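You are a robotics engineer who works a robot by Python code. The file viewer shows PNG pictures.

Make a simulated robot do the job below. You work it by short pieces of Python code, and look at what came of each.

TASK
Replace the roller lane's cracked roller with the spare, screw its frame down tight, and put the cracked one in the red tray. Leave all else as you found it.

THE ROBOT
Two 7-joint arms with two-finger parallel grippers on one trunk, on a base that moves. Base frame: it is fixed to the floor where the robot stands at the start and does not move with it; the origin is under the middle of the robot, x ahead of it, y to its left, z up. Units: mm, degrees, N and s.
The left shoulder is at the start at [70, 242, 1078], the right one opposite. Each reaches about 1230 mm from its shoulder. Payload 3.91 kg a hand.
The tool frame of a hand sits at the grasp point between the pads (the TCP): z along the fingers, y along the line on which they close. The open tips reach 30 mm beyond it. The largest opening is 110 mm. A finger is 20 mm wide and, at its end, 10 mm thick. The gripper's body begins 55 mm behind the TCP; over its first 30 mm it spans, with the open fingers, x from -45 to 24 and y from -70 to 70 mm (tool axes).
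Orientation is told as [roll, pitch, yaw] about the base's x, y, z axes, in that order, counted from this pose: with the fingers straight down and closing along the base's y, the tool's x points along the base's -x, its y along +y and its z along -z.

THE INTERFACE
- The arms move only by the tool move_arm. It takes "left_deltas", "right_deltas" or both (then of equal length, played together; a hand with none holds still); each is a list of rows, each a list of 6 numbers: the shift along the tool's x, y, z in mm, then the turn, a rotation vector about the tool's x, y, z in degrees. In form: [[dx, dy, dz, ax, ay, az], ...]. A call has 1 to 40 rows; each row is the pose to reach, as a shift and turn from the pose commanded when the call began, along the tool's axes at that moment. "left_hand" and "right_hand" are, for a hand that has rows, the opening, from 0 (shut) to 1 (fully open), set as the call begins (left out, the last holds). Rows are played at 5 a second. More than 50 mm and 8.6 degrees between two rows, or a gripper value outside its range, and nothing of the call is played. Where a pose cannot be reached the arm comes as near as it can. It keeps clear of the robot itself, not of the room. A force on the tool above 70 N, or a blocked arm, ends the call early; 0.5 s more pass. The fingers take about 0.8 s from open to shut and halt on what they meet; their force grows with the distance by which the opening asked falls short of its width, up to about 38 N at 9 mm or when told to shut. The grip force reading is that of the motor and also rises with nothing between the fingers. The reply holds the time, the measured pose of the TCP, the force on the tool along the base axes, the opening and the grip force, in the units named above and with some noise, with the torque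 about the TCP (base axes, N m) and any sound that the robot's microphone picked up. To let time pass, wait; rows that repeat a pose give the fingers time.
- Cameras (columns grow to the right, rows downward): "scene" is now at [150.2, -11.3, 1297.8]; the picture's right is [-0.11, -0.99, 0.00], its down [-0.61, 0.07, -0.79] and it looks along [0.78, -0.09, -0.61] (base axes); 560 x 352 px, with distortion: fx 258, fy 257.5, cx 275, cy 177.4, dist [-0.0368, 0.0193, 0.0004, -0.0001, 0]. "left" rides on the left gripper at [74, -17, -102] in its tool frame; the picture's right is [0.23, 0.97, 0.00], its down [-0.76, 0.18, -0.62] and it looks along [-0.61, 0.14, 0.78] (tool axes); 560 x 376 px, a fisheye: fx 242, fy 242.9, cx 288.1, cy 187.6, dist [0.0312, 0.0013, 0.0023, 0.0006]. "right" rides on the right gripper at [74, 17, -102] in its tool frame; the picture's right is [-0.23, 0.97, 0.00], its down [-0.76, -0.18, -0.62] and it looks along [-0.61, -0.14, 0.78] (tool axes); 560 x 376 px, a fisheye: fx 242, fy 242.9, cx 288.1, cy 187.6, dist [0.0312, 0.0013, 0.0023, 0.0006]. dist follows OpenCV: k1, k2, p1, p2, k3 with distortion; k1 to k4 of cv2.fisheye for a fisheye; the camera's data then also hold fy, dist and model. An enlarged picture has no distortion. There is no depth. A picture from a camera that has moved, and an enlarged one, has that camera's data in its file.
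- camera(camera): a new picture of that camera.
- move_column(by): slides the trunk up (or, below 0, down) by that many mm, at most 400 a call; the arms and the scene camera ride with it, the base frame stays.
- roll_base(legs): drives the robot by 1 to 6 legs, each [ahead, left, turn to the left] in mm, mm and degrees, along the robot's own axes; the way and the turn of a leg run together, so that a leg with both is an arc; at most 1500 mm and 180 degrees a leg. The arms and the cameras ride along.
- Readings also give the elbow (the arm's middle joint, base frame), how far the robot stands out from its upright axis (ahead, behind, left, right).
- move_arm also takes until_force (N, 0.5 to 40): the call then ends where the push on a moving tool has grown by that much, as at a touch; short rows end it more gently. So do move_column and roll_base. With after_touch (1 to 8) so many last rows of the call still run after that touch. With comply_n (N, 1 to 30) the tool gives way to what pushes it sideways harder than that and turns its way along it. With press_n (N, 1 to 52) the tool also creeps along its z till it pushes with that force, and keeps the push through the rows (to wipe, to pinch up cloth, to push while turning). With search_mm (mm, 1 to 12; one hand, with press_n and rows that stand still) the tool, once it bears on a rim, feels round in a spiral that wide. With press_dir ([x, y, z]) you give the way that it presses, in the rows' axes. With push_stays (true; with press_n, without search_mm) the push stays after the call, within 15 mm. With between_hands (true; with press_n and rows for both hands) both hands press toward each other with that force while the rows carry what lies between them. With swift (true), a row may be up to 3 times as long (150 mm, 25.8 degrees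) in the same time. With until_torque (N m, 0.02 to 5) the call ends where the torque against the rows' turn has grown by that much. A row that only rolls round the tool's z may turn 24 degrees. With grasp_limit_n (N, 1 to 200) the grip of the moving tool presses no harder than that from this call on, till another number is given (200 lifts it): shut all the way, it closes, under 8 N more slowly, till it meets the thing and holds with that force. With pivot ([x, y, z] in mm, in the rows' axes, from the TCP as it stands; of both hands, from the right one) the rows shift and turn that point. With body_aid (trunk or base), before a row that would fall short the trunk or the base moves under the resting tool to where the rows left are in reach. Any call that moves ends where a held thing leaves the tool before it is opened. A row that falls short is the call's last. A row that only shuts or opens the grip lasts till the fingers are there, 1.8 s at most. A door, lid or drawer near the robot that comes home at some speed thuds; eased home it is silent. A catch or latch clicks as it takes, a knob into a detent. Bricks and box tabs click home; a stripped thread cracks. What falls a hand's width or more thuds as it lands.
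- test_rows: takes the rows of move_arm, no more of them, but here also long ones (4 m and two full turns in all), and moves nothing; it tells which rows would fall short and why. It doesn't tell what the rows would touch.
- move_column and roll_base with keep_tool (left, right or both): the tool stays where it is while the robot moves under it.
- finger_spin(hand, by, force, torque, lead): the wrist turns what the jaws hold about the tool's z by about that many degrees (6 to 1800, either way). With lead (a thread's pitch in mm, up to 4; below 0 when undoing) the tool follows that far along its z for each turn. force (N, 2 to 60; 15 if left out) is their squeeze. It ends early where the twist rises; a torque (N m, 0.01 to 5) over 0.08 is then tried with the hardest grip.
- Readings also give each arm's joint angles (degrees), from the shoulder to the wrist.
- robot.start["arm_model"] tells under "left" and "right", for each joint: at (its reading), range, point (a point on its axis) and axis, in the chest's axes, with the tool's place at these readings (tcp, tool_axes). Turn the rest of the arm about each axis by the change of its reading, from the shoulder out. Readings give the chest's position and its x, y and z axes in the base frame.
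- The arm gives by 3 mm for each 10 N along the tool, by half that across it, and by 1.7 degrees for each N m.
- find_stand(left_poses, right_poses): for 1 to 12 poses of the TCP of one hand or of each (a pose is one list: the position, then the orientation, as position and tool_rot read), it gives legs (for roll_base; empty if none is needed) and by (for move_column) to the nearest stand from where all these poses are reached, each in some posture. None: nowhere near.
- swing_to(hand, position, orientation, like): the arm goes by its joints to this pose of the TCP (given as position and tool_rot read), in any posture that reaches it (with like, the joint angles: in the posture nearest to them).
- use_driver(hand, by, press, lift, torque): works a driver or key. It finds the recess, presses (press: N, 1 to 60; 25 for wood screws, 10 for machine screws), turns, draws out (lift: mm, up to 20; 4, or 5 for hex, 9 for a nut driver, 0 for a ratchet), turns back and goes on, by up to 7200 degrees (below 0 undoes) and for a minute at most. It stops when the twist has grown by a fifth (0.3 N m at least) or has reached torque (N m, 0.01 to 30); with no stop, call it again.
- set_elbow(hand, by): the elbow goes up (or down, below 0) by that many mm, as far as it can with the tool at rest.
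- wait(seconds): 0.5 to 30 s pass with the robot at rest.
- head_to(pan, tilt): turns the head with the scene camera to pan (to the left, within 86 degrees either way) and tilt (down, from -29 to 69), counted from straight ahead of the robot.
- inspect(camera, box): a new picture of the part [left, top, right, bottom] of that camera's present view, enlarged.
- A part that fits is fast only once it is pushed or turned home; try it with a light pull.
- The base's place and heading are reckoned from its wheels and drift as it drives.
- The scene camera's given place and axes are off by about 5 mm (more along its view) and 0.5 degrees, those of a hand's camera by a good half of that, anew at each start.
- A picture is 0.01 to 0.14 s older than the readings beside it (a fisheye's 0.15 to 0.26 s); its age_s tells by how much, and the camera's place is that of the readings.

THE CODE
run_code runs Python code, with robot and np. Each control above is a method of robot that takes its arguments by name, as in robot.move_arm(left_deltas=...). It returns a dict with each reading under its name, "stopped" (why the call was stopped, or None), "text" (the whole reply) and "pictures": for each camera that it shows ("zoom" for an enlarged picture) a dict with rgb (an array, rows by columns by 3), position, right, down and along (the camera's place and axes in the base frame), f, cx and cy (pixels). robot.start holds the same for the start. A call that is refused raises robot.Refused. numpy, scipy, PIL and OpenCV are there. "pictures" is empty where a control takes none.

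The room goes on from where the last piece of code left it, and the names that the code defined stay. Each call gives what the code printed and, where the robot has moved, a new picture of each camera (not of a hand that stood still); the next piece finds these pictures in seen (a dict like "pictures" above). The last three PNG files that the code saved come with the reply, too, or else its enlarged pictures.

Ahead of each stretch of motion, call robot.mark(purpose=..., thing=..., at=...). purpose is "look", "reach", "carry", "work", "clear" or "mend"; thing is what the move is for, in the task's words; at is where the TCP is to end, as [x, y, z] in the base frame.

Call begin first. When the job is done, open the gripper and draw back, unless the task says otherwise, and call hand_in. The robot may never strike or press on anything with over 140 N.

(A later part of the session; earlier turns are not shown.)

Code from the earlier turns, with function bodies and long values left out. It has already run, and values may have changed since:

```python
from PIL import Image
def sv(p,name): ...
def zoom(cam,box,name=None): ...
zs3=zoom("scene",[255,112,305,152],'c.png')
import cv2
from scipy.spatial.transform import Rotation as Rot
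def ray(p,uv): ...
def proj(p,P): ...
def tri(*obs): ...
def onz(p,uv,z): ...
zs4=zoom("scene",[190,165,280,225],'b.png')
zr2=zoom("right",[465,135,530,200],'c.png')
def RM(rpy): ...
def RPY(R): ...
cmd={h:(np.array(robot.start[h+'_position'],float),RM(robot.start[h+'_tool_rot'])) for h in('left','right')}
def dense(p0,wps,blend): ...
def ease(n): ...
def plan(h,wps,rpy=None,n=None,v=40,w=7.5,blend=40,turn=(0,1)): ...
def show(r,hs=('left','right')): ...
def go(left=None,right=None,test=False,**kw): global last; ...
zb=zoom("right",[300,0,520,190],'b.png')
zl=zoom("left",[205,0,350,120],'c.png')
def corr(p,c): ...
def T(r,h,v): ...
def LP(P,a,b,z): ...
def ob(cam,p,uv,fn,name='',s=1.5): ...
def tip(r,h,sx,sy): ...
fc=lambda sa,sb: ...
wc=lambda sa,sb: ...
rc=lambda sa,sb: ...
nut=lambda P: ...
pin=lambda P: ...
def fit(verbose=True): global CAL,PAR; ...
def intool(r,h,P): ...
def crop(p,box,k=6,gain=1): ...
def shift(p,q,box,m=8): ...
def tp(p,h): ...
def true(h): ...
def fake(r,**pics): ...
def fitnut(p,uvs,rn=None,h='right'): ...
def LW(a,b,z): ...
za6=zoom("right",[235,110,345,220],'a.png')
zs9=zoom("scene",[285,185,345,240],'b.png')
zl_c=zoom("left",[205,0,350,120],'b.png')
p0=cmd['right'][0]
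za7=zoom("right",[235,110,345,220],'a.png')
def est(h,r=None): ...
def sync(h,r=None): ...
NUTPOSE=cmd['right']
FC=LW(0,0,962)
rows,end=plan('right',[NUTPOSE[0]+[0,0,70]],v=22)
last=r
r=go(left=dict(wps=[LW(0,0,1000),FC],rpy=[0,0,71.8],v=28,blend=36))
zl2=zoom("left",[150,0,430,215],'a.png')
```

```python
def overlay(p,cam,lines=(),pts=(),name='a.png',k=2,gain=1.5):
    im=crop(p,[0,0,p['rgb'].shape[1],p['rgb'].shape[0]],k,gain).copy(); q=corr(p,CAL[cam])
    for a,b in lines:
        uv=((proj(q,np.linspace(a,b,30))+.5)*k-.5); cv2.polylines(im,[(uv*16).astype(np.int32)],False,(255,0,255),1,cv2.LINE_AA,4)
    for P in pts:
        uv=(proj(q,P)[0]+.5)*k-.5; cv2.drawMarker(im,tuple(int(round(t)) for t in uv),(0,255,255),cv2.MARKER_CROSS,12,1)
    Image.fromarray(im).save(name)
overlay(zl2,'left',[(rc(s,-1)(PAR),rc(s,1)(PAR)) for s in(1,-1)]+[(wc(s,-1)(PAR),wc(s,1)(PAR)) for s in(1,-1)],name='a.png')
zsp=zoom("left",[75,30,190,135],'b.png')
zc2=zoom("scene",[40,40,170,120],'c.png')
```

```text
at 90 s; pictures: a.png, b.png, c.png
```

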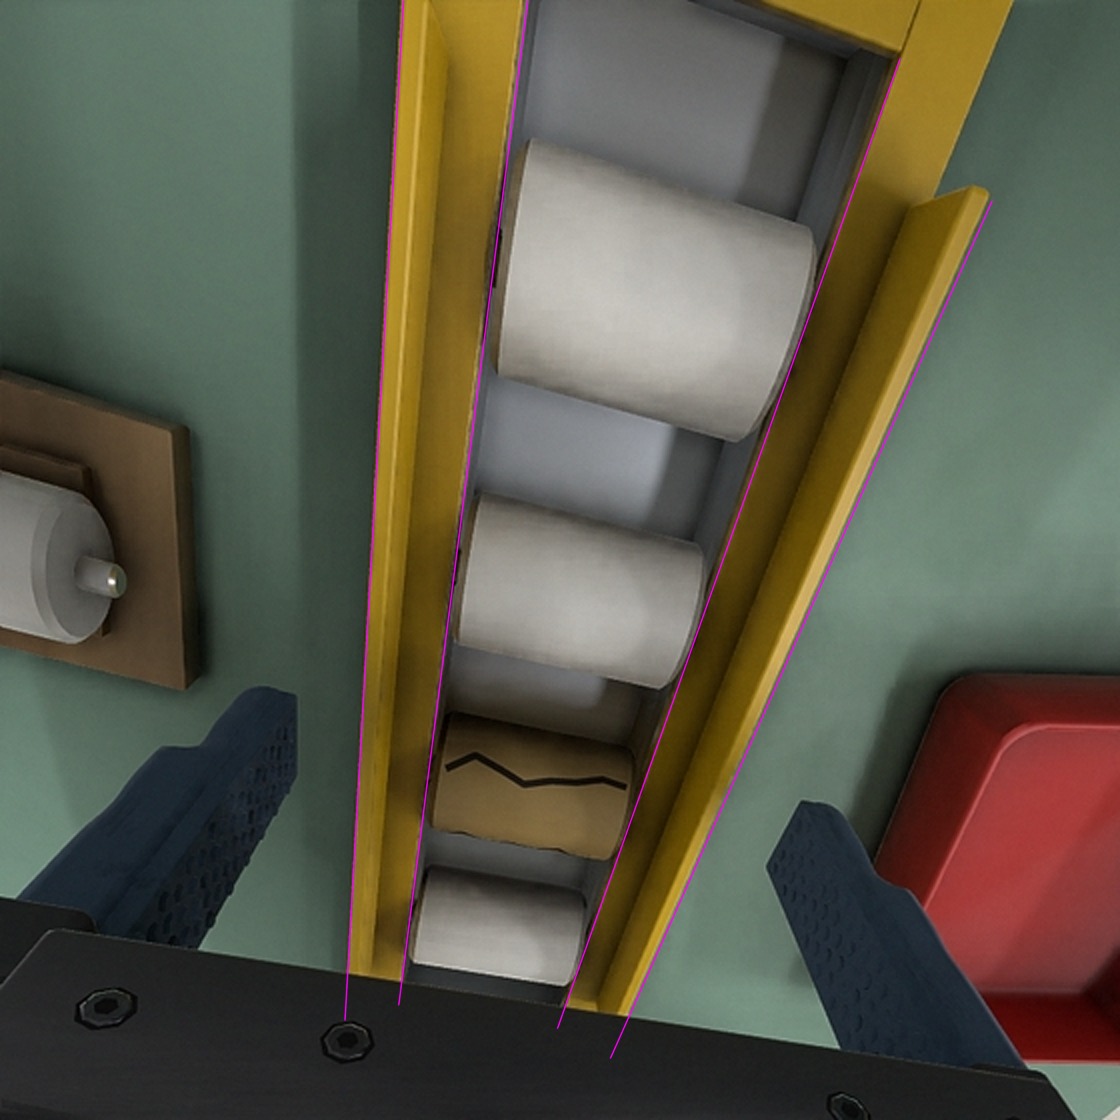

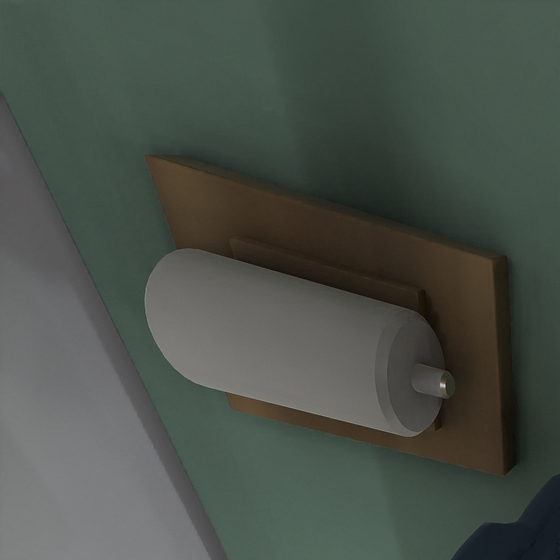

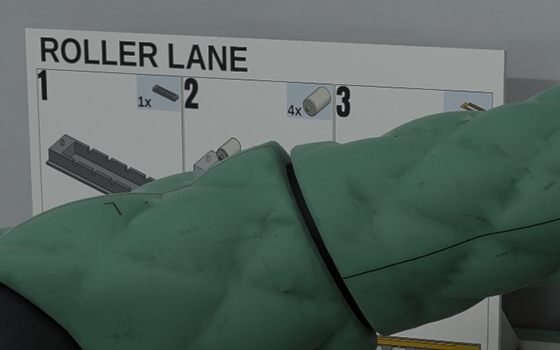

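```python
sync('left')
FG=LW(0.2,0,920)
robot.mark(purpose="reach",thing="roller lane's frame",at=list(FG))
r=go(left=dict(wps=[FG],rpy=[0,0,71.8],v=16))
zl3=zoom("left",[150,0,430,215])
r=robot.move_arm(left_deltas=[[0]*6],left_hand=0); last=r; show(r,['left'])
zl4=zoom("left",[150,0,430,215],'a.png'); FPOSE=cmd['left']; FEST=est('left'); print(FEST[0],RPY(FEST[1]))
zs11=zoom("scene",[205,115,335,180],'b.png')
zpin0=zoom("scene",[205,125,255,160]); 
```

```text
t 91.2 stopped None {}
left [812.7, -76.7, 919.7] [0.4, 0.1, 72.1] F [0.2, 0.0, -0.3] M [-0.03, 0.05, -0.01] open 110.1 0.0 q [89.1, 18.5, -84.5, 88.2, -91.3, 95.1, -38.3]
t 92.2 stopped None {}
left [812.9, -76.2, 919.5] [0.4, 0.0, 72.1] F [0.2, 1.0, -1.0] M [-0.11, -0.02, 0.05] open 91.6 37.8 q [89.1, 18.5, -84.5, 88.1, -91.2, 95.1, -38.4]
[813.57 -75.53 919.95] [ 0.43 -0.02 72.1 ]
at 92 s; pictures: scene, left, a.png, b.png
```

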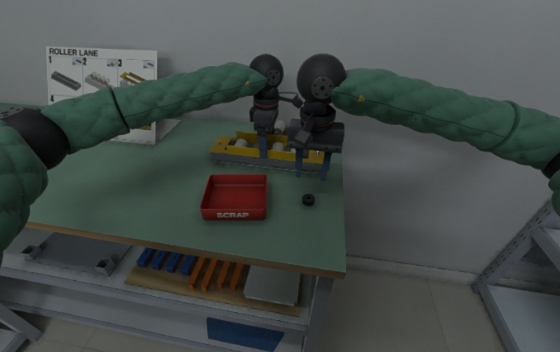

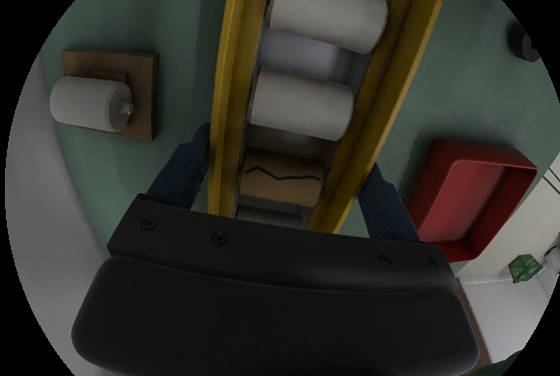

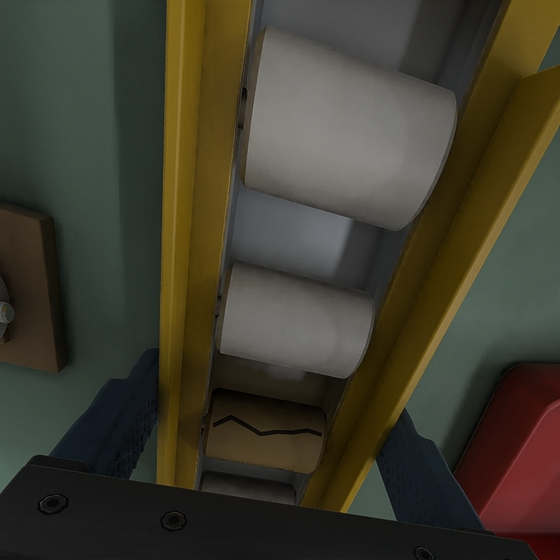

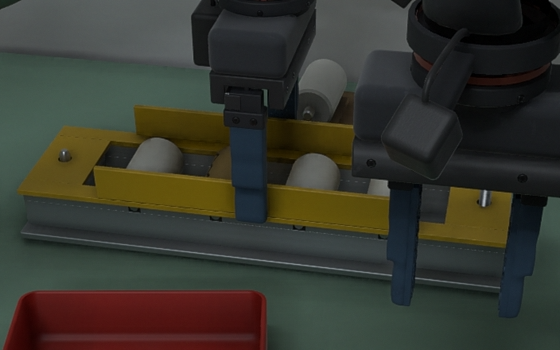

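```python
FH=LW(-130,340,970)
robot.mark(purpose="carry",thing="roller lane's frame",at=list(FH))
r=go(left=dict(wps=[FG+[0,0,32]],v=5),until_force=12)
zl5=zoom("left",[150,0,430,215],'a.png')
zs12=zoom("scene",[205,115,335,180],'b.png'); print(est('left')[0])
go(left=dict(wps=[LW(-20,80,970),FH],v=35),test=True)
```

```text
t 94.2 stopped None {}
left [813.9, -75.8, 952.5] [0.5, 0.0, 72.1] F [-0.4, -0.4, -2.1] M [0.02, 0.01, -0.06] open 91.6 38.2 q [90.8, 18.4, -83.4, 87.9, -89.7, 96.9, -38.3]
[814.12 -76.31 952.24]
13 every row is in reach
at 94 s; pictures: scene, left, a.png, b.png
```

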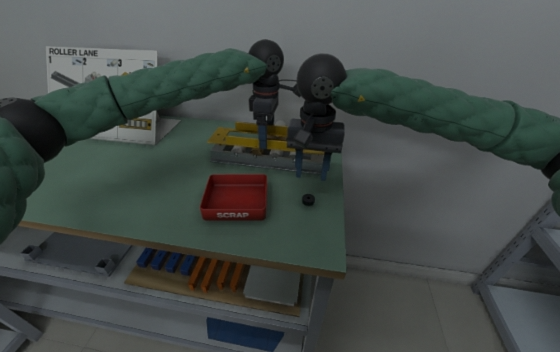

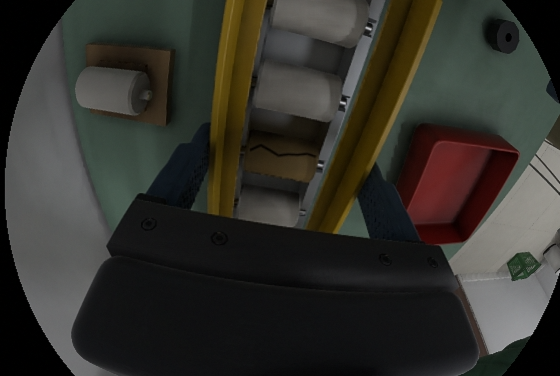

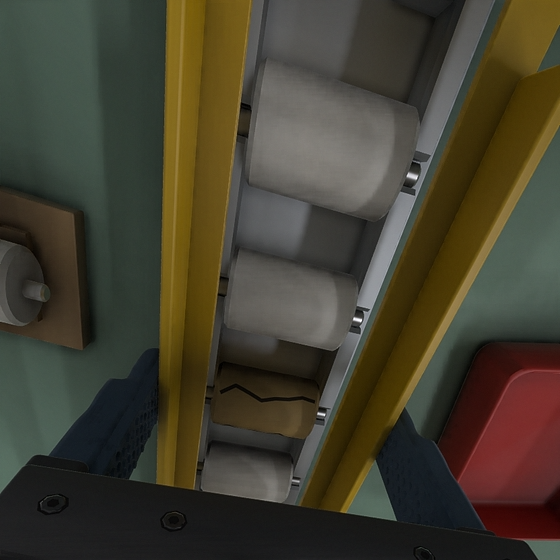

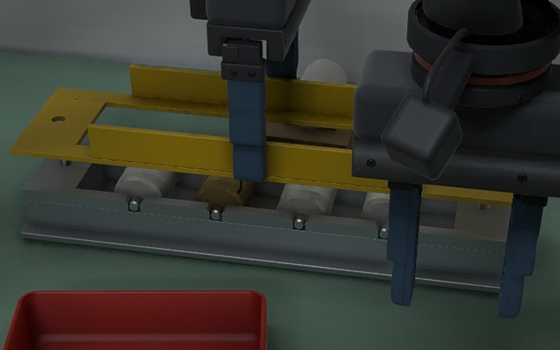

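```python
def AB(P):
    t=np.radians(PAR['th']); d=np.array(P)[:2]-[PAR['cx'],PAR['cy']]
    return np.array([d@[np.cos(t),np.sin(t)],d@[-np.sin(t),np.cos(t)],P[2]])
Cs=lambda p:corr(p,CAL['scene']); Cl=lambda p:corr(p,CAL['left']); Cr=lambda p:corr(p,CAL['right'])
for a,b in zip([(134,207),(215.5,215),(299,224),(384,232)],[(299,483),(326,417),(363,320),(418,177)]):
    X,e=tri((Cs(zs12),a),(Cl(zl5),b)); print(AB(X),e)
X,e=tri((Cs(zs3),(251,184)),(Cl(zsp),(449,385)),(Cr(zb),(234,481))); print('spare near pin',X,AB(X),e)
for uv in [(145,155),(493,259),(505,476)]: print('block',AB(onz(Cl(zsp),uv,858)))
for uv in [(78,252),(464,252),(138,51),(467,51)]: P=onz(Cs(zs4),uv,890); print('tray',P,AB(P))
```

```text
[-37.24  87.85 882.29] [1.26 1.26]
[-37.77  29.94 882.96] [1.02 1.02]
[-37.55 -28.51 882.3 ] [0.07 0.07]
[-37.05 -86.19 882.93] [0.29 0.29]
spare near pin [ 918.57 -118.6   882.52] [113.59  -6.99 882.52] [1.08 1.07 1.47]
block [196.96 -43.02 858.  ]
block [106.46 -39.02 858.  ]
block [109.93  31.23 858.  ]
tray [579.75  99.16 890.  ] [-276.3    94.02  890.  ]
tray [561.19 -47.57 890.  ] [-248.09  -51.15  890.  ]
tray [706.3   85.24 890.  ] [-151.73  120.34  890.  ]
tray [687.75 -61.72 890.  ] [-123.44  -25.07  890.  ]
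at 94 s; pictures: none, as the robot has not moved
```

```python
def go2(first,second,lag,test=False,**kw):
    global last
    (h1,d1),(h2,d2)=first,second; o1=d1.pop('open',None); o2=d2.pop('open',None)
    a,e1=plan(h1,**d1); b,e2=plan(h2,**d2); b=np.vstack([np.zeros((lag,6)),b]); n=max(len(a),len(b))
    pad=lambda x:np.vstack([x]+[x[-1:]]*(n-len(x))).tolist()
    args={h1+'_deltas':pad(a),h2+'_deltas':pad(b)}
    if test: print(n,len(a),robot.test_rows(**args)['text']); return
    for h,o in((h1,o1),(h2,o2)):
        if o is not None: args[h+'_hand']=o/110
    r=robot.move_arm(**args,**kw); last=r
    for h,e in((h1,e1),(h2,e2)):
        if r['stopped']: sync(h,r)
        else: cmd[h]=e
    show(r); return r
RH=LW(0,29.3,955)
robot.mark(purpose="reach",thing="cracked roller",at=list(RH))
r=go2(('left',dict(wps=[LW(-20,80,970),FH],v=35)),('right',dict(wps=[LW(-10,20,975),RH],rpy=[0,0,-18.2],v=32,open=48,blend=20)),6)
zb1=zoom("right",[200,50,380,210],'a.png')
zs13=zoom("scene",[205,115,335,180],'b.png'); print(est('right')[0],cmd['right'][0])
```

```text
t 98.5 stopped None {}
left [795.0, 287.6, 970.4] [0.3, 0.1, 72.2] F [-0.9, 0.2, -1.6] M [0.03, -0.01, 0.0] open 91.6 38.0 q [90.8, 51.0, -81.2, 100.9, -88.0, 99.1, -57.9]
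right [822.0, -49.1, 954.2] [0.1, -0.1, -18.5] F [0.0, -0.4, 0.0] M [-0.03, 0.02, -0.02] open 48.4 0.0 q [88.9, 29.7, -80.4, 93.6, -91.0, 98.6, -97.8]
[822.38 -50.   955.29] [822.   -48.64 955.  ]
at 99 s; pictures: scene, right, left, a.png, b.png
```

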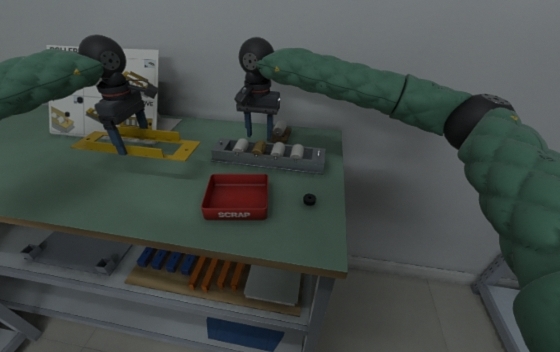

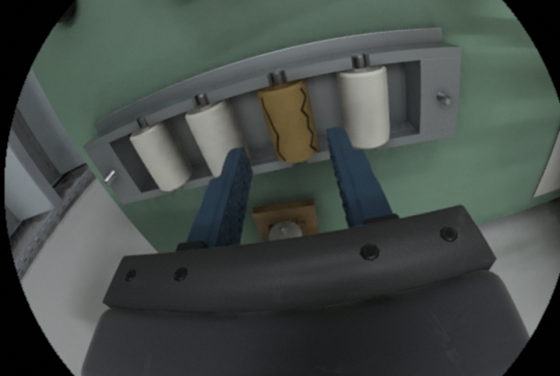

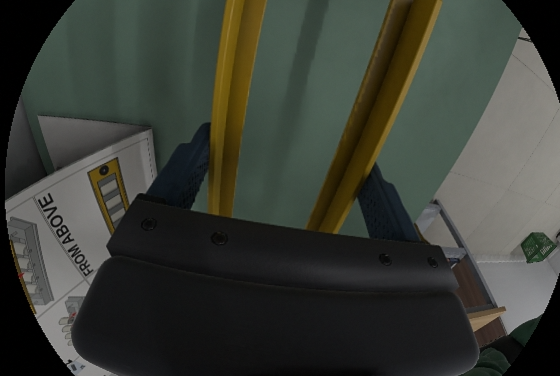

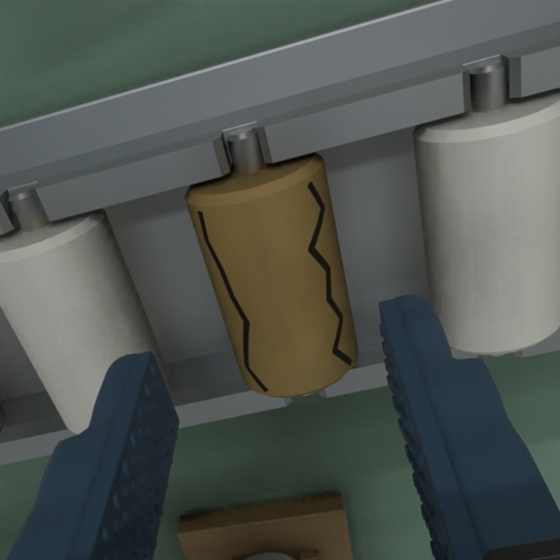

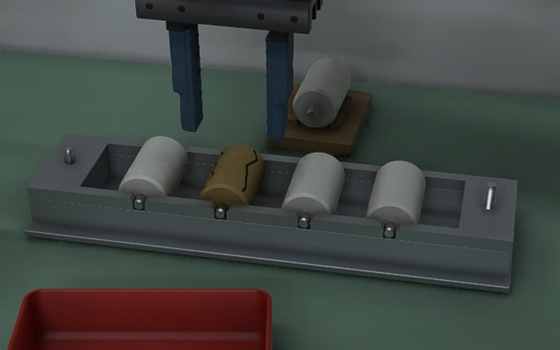

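```python
def circ(C,ax,r,n=24):
    ax=np.array(ax,float); u=np.cross(ax,[0,0,1.]); 
    if np.linalg.norm(u)<1e-6: u=np.array([1.,0,0])
    u/=np.linalg.norm(u); v=np.cross(ax,u); t=np.linspace(0,2*np.pi,n+1)
    P=C+r*(np.outer(np.cos(t),u)+np.outer(np.sin(t),v)); return list(zip(P[:-1],P[1:]))
def roller(C,yaw,r=18,hl=27,al=38,ar=3.5,ax=None):
    if ax is None: ax=np.array([np.cos(np.radians(yaw)),np.sin(np.radians(yaw)),0])
    return sum([circ(C+s*(hl-1.5)*ax,ax,r)+circ(C+s*al*ax,ax,ar,12)+circ(C+s*hl*ax,ax,ar,12) for s in(1,-1)],[])
Ls=sum([roller(LW(0,b,882.5),-18.2) for b in(87,29,-29)],[])
overlay(zb1,'right',Ls,name='a.png')
zs14=zoom("scene",[230,130,290,168]); overlay(zs14,'scene',Ls,name='b.png')
zb2=zoom("right",[250,60,320,115],'c.png')
```

```text
at 99 s; pictures: a.png, b.png, c.png
```

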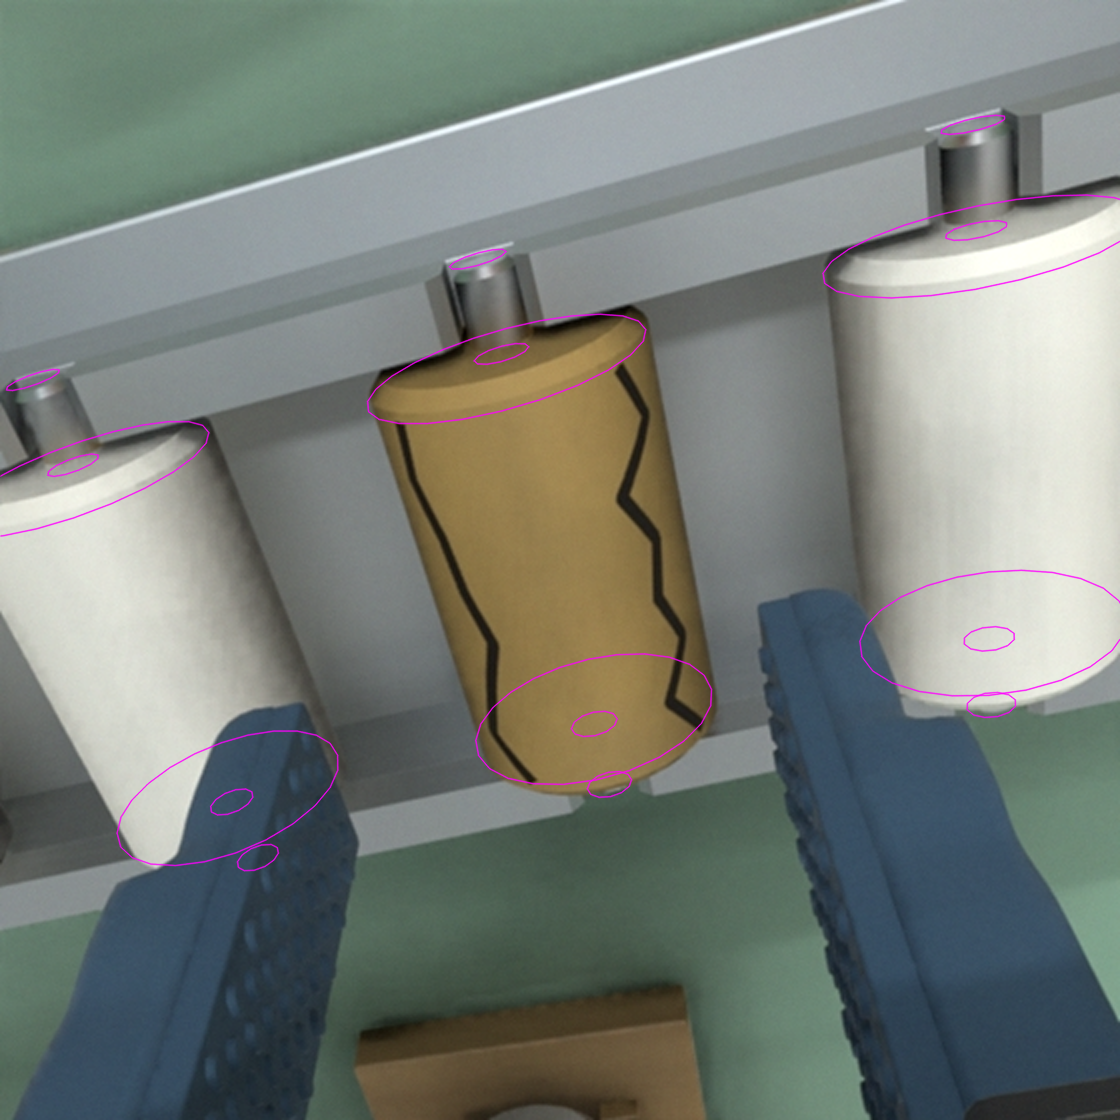

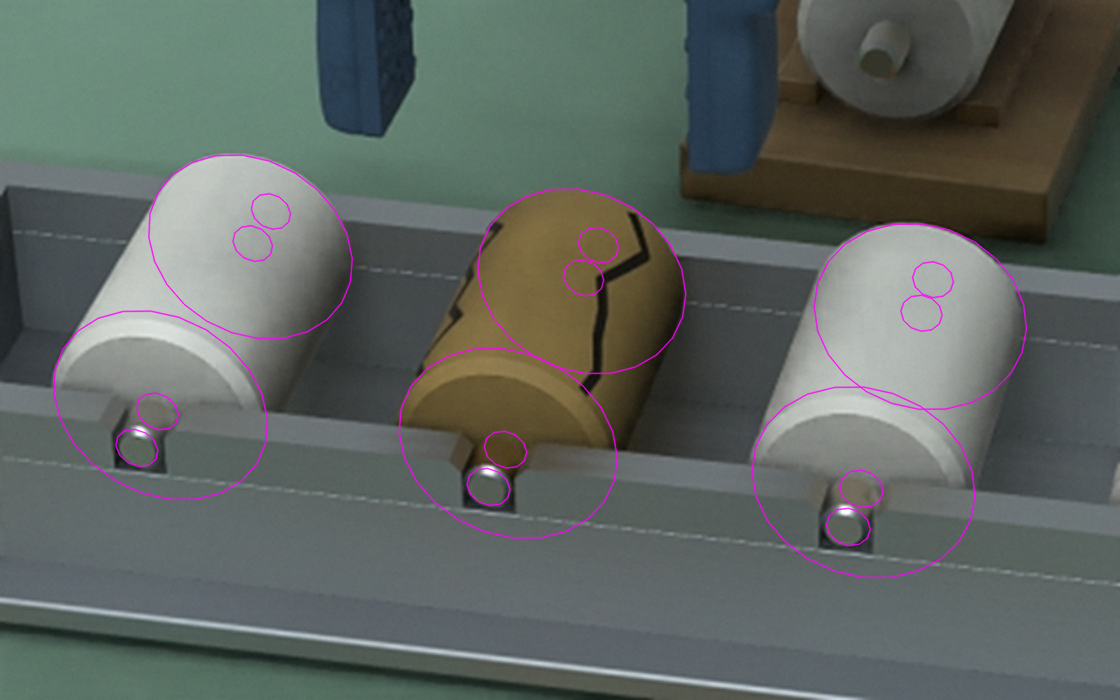

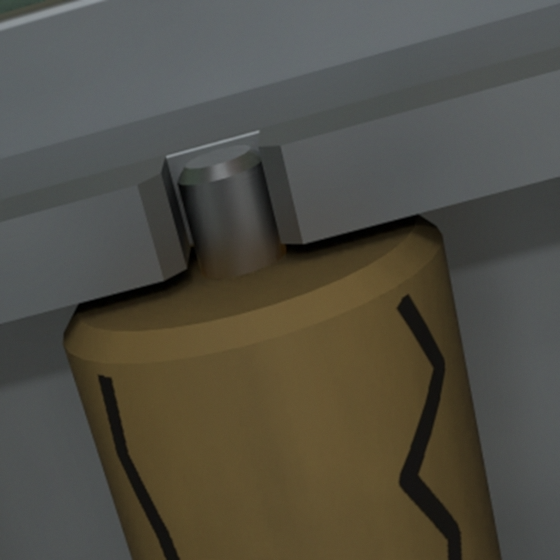

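```python
RG=LW(0,29.5,903.5)
robot.mark(purpose="reach",thing="cracked roller",at=list(RG))
r=go(right=dict(wps=[RG],v=16))
zb3=zoom("right",[210,75,370,245],'a.png')
if not r['stopped'] and abs(r['right_ft_force'][2])<3:
    r=robot.move_arm(right_deltas=[[0]*6],right_hand=0,grasp_limit_n=25); last=r; show(r,['right'])
zb4=zoom("right",[210,75,370,245],'b.png'); RPOSE=cmd['right']; REST=est('right'); print(REST[0],RPY(REST[1]))
zb4w=zoom("right",[130,30,440,250],'c.png')
```

```text
t 100.1 stopped None {}
right [823.0, -50.3, 903.8] [0.1, -0.1, -18.5] F [-0.1, 0.0, 0.3] M [0.03, 0.0, 0.0] open 48.4 0.1 q [86.0, 29.9, -81.9, 93.9, -93.7, 95.9, -98.0]
t 101.3 stopped None {}
right [824.0, -50.1, 903.9] [-0.3, 0.0, -18.5] F [-0.5, -0.5, -0.9] M [0.02, -0.04, 0.01] open 34.5 22.3 q [86.1, 29.7, -82.0, 93.7, -93.6, 96.1, -98.0]
[823.25 -49.85 904.18] [ -0.27   0.   -18.49]
at 101 s; pictures: scene, right, a.png, b.png, c.png
```

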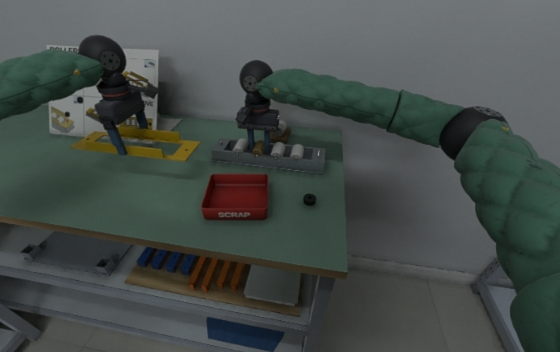

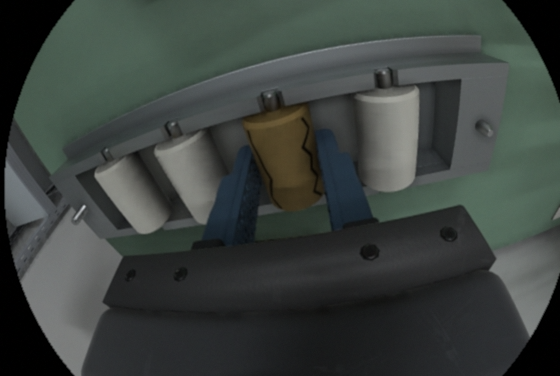

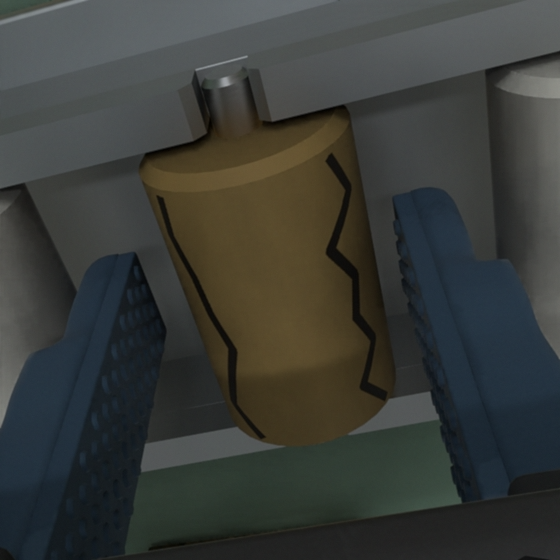

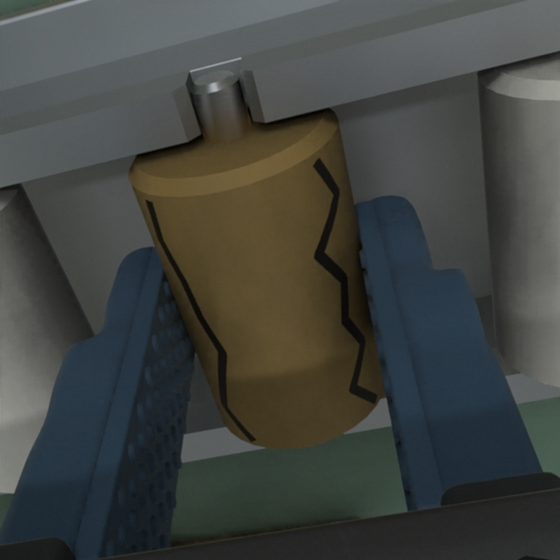

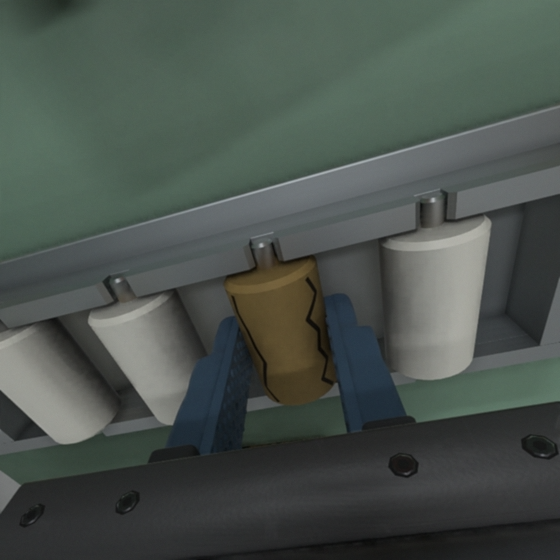

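```python
TC=np.array([634,19,898.])
robot.mark(purpose="carry",thing="cracked roller",at=[634,19,891])
p0,Ra=cmd['right']
pre=[[0,0,-d,0,0,0] for d in (3,8,15)]
cmd['right']=(p0+[0,0,15],Ra); rows,end=plan('right',[p0+[0,0,68],TC+[0,0,72],TC],v=26,blend=30); cmd['right']=(p0,Ra)
rows[:,2]-=15
r=robot.move_arm(right_deltas=pre+rows.tolist()); last=r; show(r,['right'])
if not r['stopped']:
    cmd['right']=end
    zb5=zoom("right",[210,75,370,245],'a.png'); print(shift(zb4,zb5,[150,150,350,300],40))
zs15=zoom("scene",[195,125,335,225],'b.png')
```

```text
t 105.0 stopped None {}
right [632.9, 18.1, 897.8] [-0.3, 0.0, -18.5] F [-0.4, -0.4, -0.1] M [-0.02, 0.07, -0.01] open 34.5 22.1 q [84.9, 29.5, -82.5, 116.6, -92.2, 96.5, -74.9]
(array([0.12, 0.38]), 0.941)
at 105 s; pictures: scene, right, a.png, b.png
```

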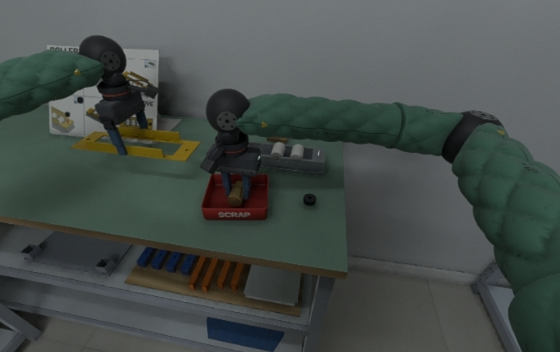

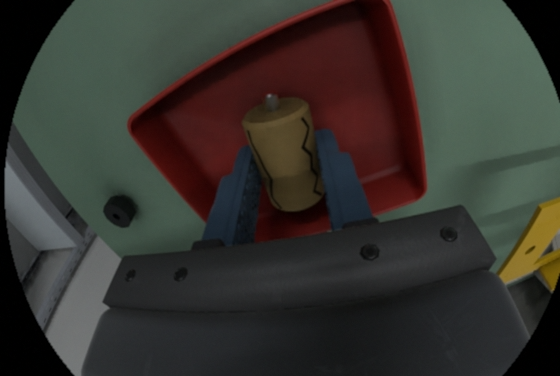

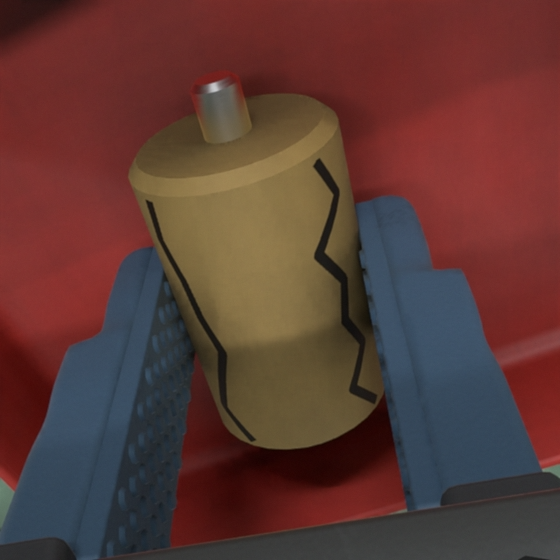

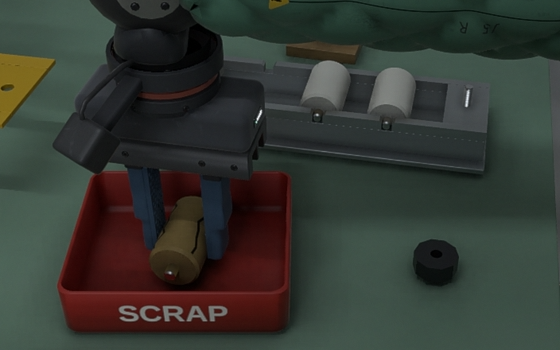

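```python
r=go(right=dict(wps=[TC+[0,0,-12]],v=2),until_force=2.5)
print(cmd['right'][0])
yw=-20.8; ax=np.array([np.cos(np.radians(yw)),np.sin(np.radians(yw)),0]); SP=np.array([918.57,-118.6,882.5])+37.5*ax; print(SP)
Ls=roller(SP,yw,hl=28,al=37.5,ar=4)
overlay(zsp,'left',Ls,name='a.png'); overlay(zs3,'scene',Ls,name='b.png'); overlay(zr2,'right',Ls,name='c.png')
```

```text
t 106.4 stopped stopped in row 5 (right hand): the force on the tool changed by as much as was asked; the commanded pose now lies on the row's line, as far along as the tool got {}
right [634.2, 18.8, 894.4] [-0.3, 0.0, -18.5] F [0.8, 0.0, 1.5] M [-0.01, -0.03, 0.0] open 34.5 21.8 q [84.7, 29.5, -82.7, 116.5, -92.6, 96.3, -75.0]
[634.37  18.5  894.7 ]
[ 953.63 -131.92  882.5 ]
at 106 s; pictures: scene, right, a.png, b.png, c.png
```

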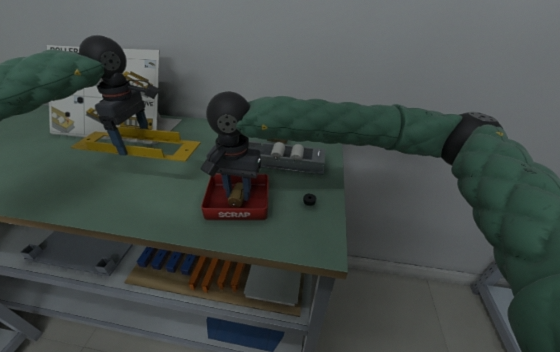

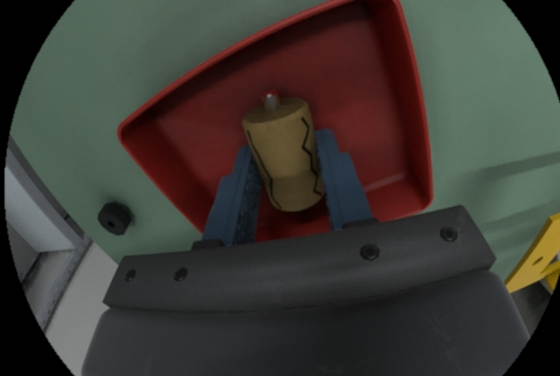

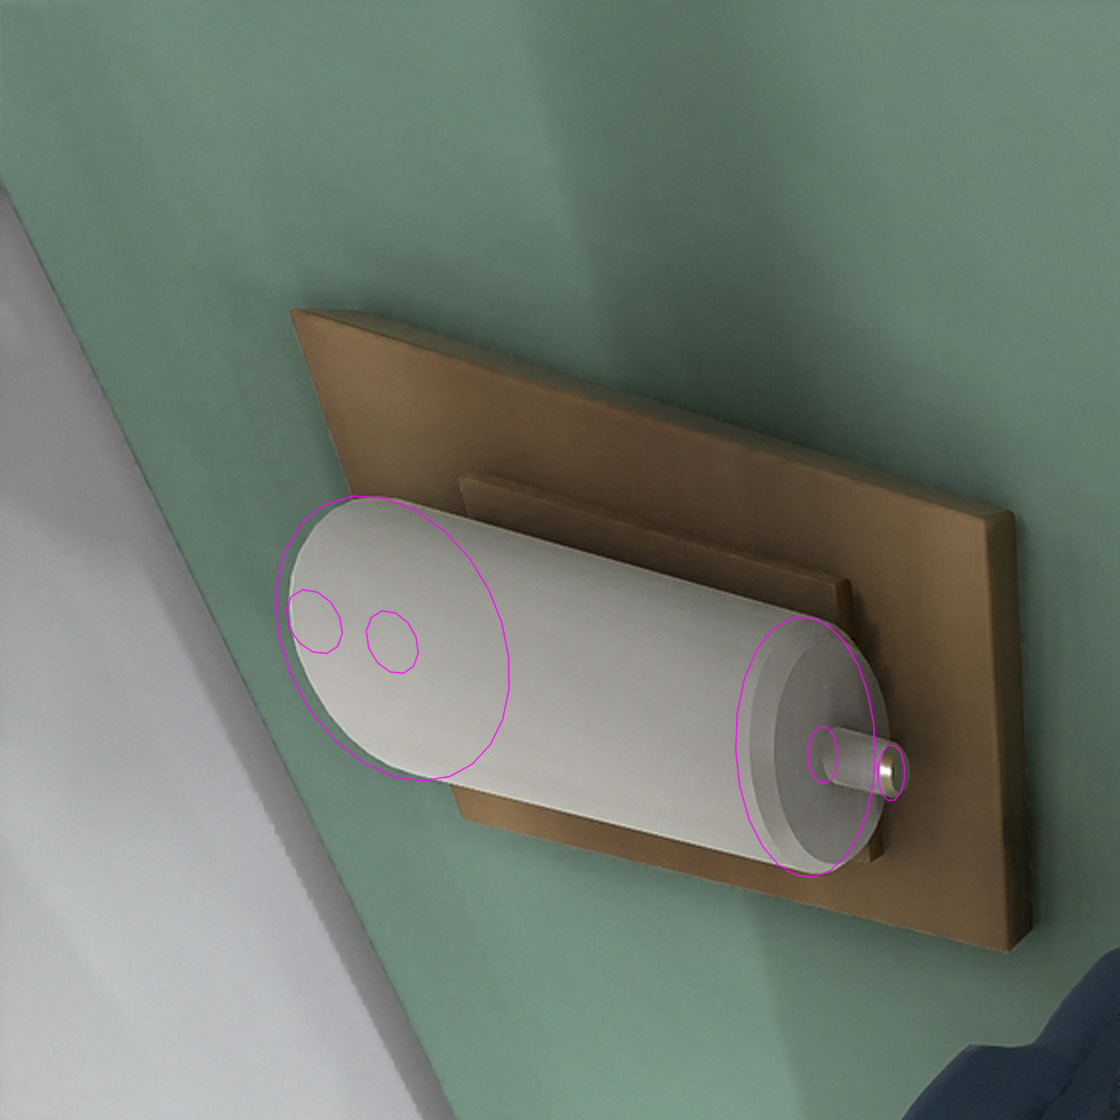

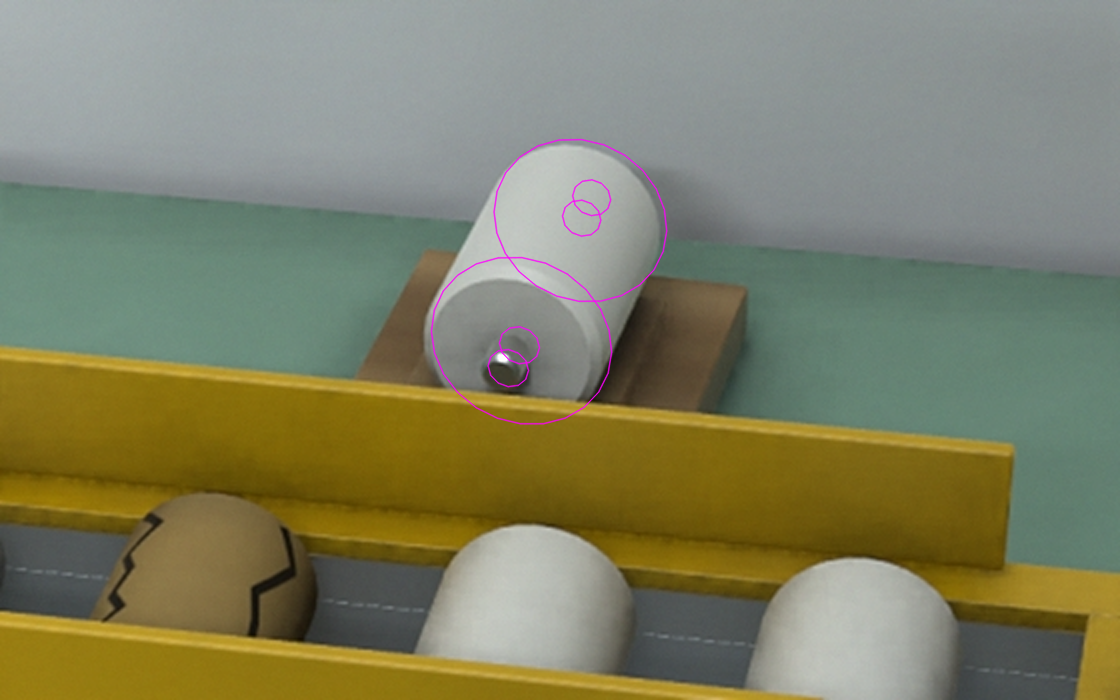

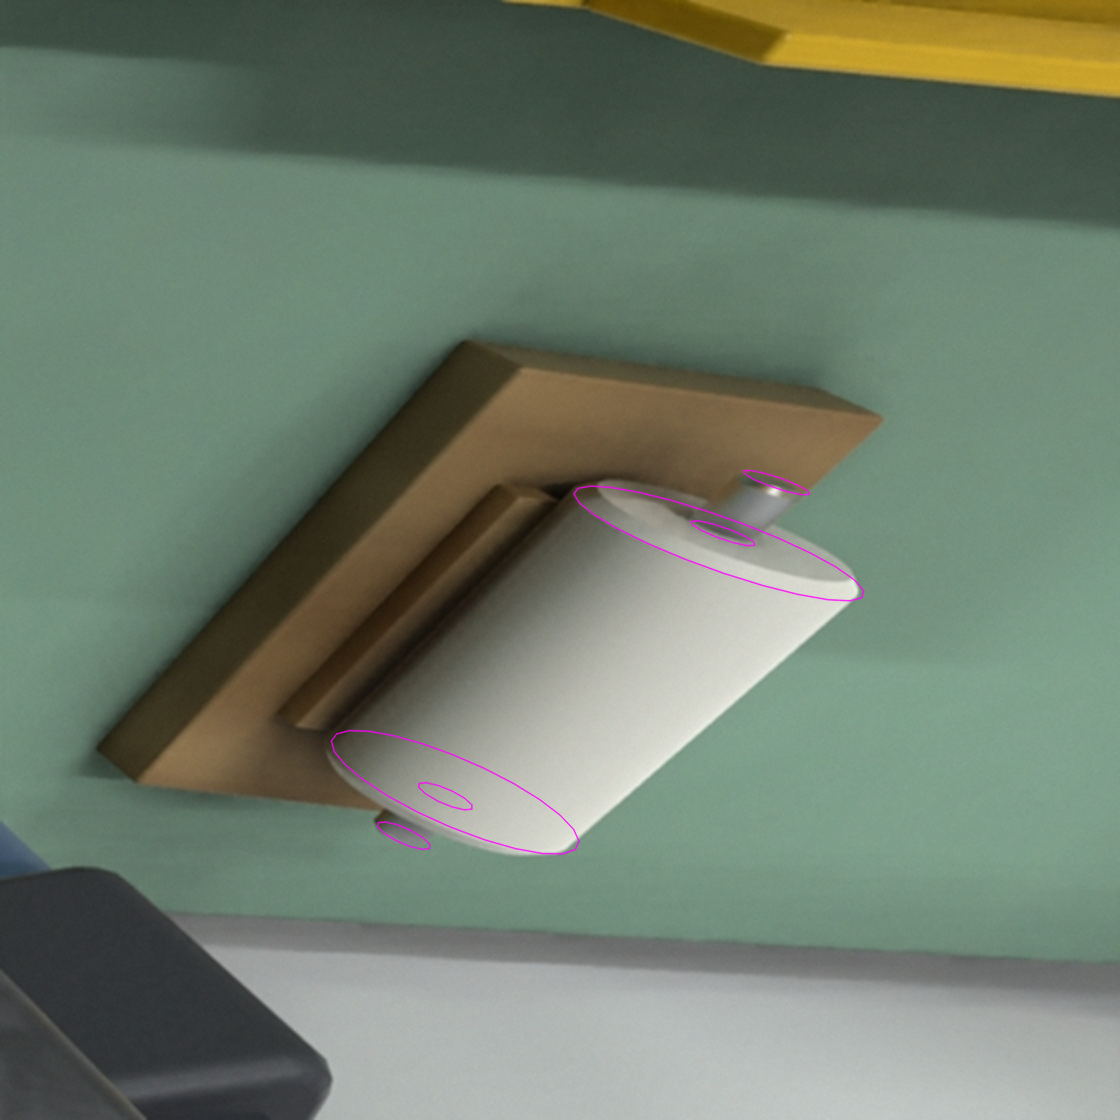

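```python
SP=np.array([952.5,-131.2,882.])
p0=cmd['right'][0]
robot.mark(purpose="clear",thing="cracked roller",at=list(p0))
r=robot.move_arm(right_deltas=[[0]*6],right_hand=48/110); last=r
robot.mark(purpose="reach",thing="spare roller",at=list(SP+[0,0,58]))
r=go(right=dict(wps=[p0+[0,0,75],SP+[0,0,85],SP+[0,0,58]],rpy=[0,0,-20.8],v=36,blend=[35,25],turn=(.15,1)))
zb6=zoom("right",[200,50,380,220]); overlay(zb6,'right',roller(SP,yw,hl=28,al=37.5,ar=4),name='a.png'); print(est('right')[0],tp(zb6,'right')[0])
```

```text
t 110.5 stopped None {}
right [954.4, -130.9, 939.8] [0.1, -0.1, -20.4] F [-0.4, 0.4, -0.8] M [0.02, -0.01, -0.02] open 48.5 0.0 q [89.0, 27.5, -81.0, 73.2, -93.8, 97.2, -114.2]
[ 953.64 -130.84  940.51] [ 952.88 -130.78  941.21]
at 110 s; pictures: scene, right, a.png
```

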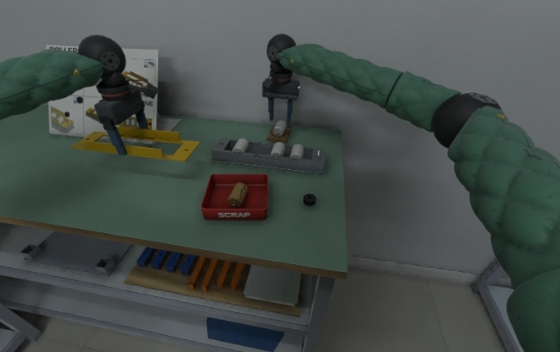

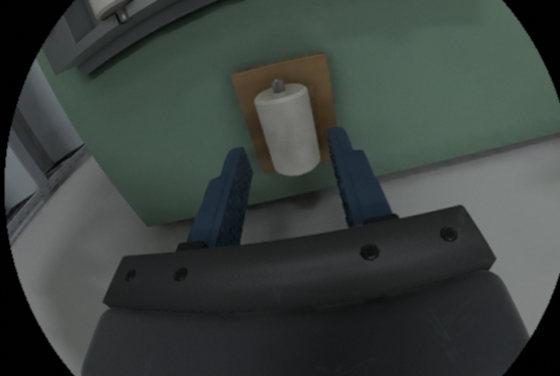

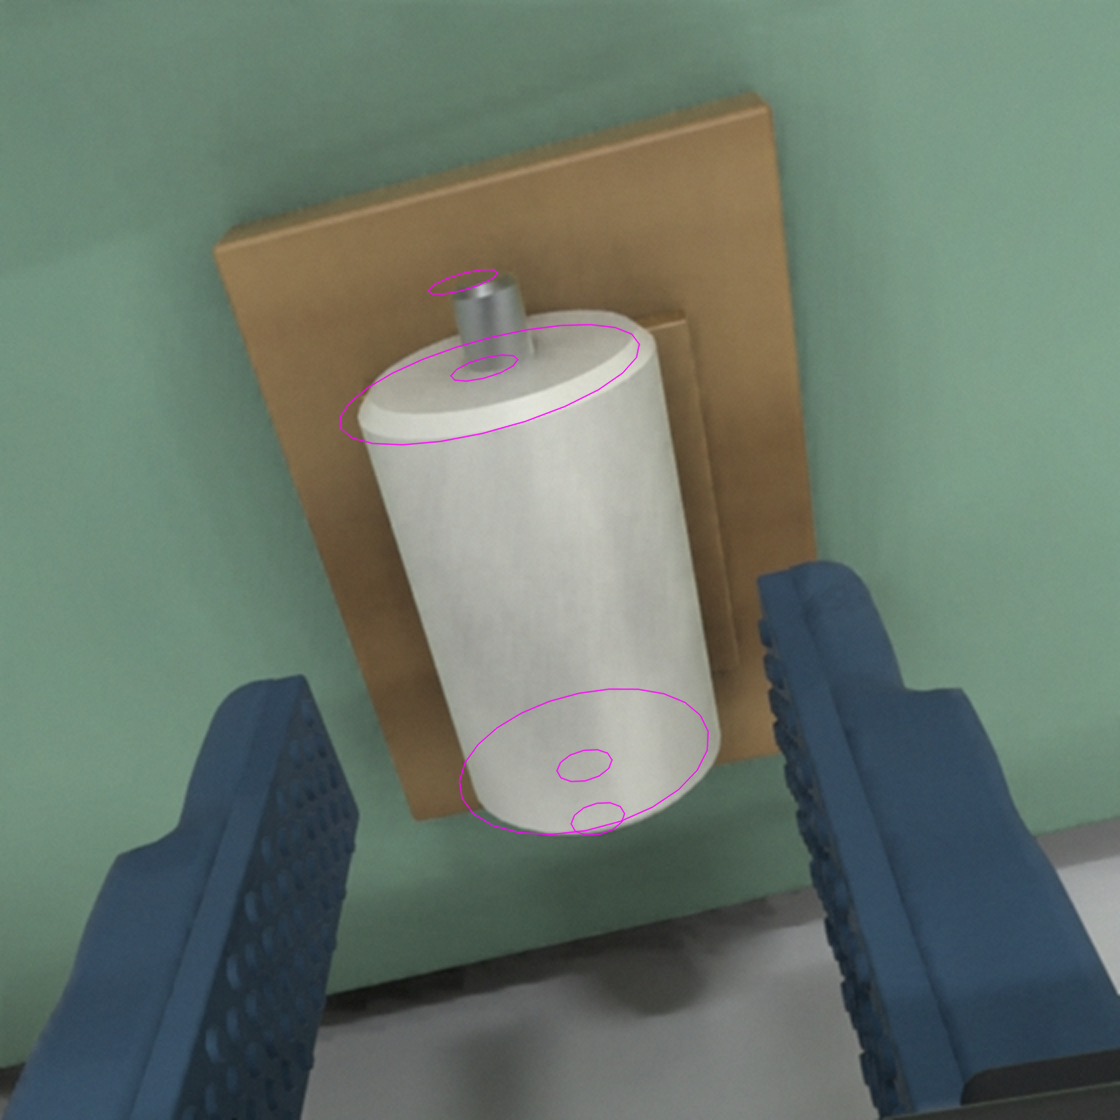

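```python
SG=np.array([952.8,-129.8,902.8])
robot.mark(purpose="reach",thing="spare roller",at=list(SG))
r=go(right=dict(wps=[SG],rpy=[0,0,-21.6],v=14))
if not r['stopped'] and abs(r['right_ft_force'][2])<3:
    r=robot.move_arm(right_deltas=[[0]*6],right_hand=0); last=r; show(r,['right'])
zb7=zoom("right",[210,75,370,245],'a.png')
Image.fromarray(crop({'rgb':(zb7['rgb']//2+zb5['rgb']//2)},[80,40,440,480],2,1.3)).save('b.png')
```

```text
t 111.7 stopped None {}
right [953.1, -129.5, 903.5] [0.5, -0.5, -21.4] F [-0.4, -0.3, -0.3] M [0.01, -0.02, -0.03] open 48.5 0.1 q [86.8, 27.8, -81.7, 73.9, -95.1, 94.6, -113.0]
t 112.8 stopped None {}
right [953.4, -129.5, 903.2] [0.4, -0.3, -21.5] F [0.1, 0.4, -1.0] M [0.0, -0.01, -0.01] open 34.7 21.9 q [86.9, 27.7, -81.8, 73.7, -95.1, 94.8, -113.0]
at 113 s; pictures: scene, right, a.png, b.png
```

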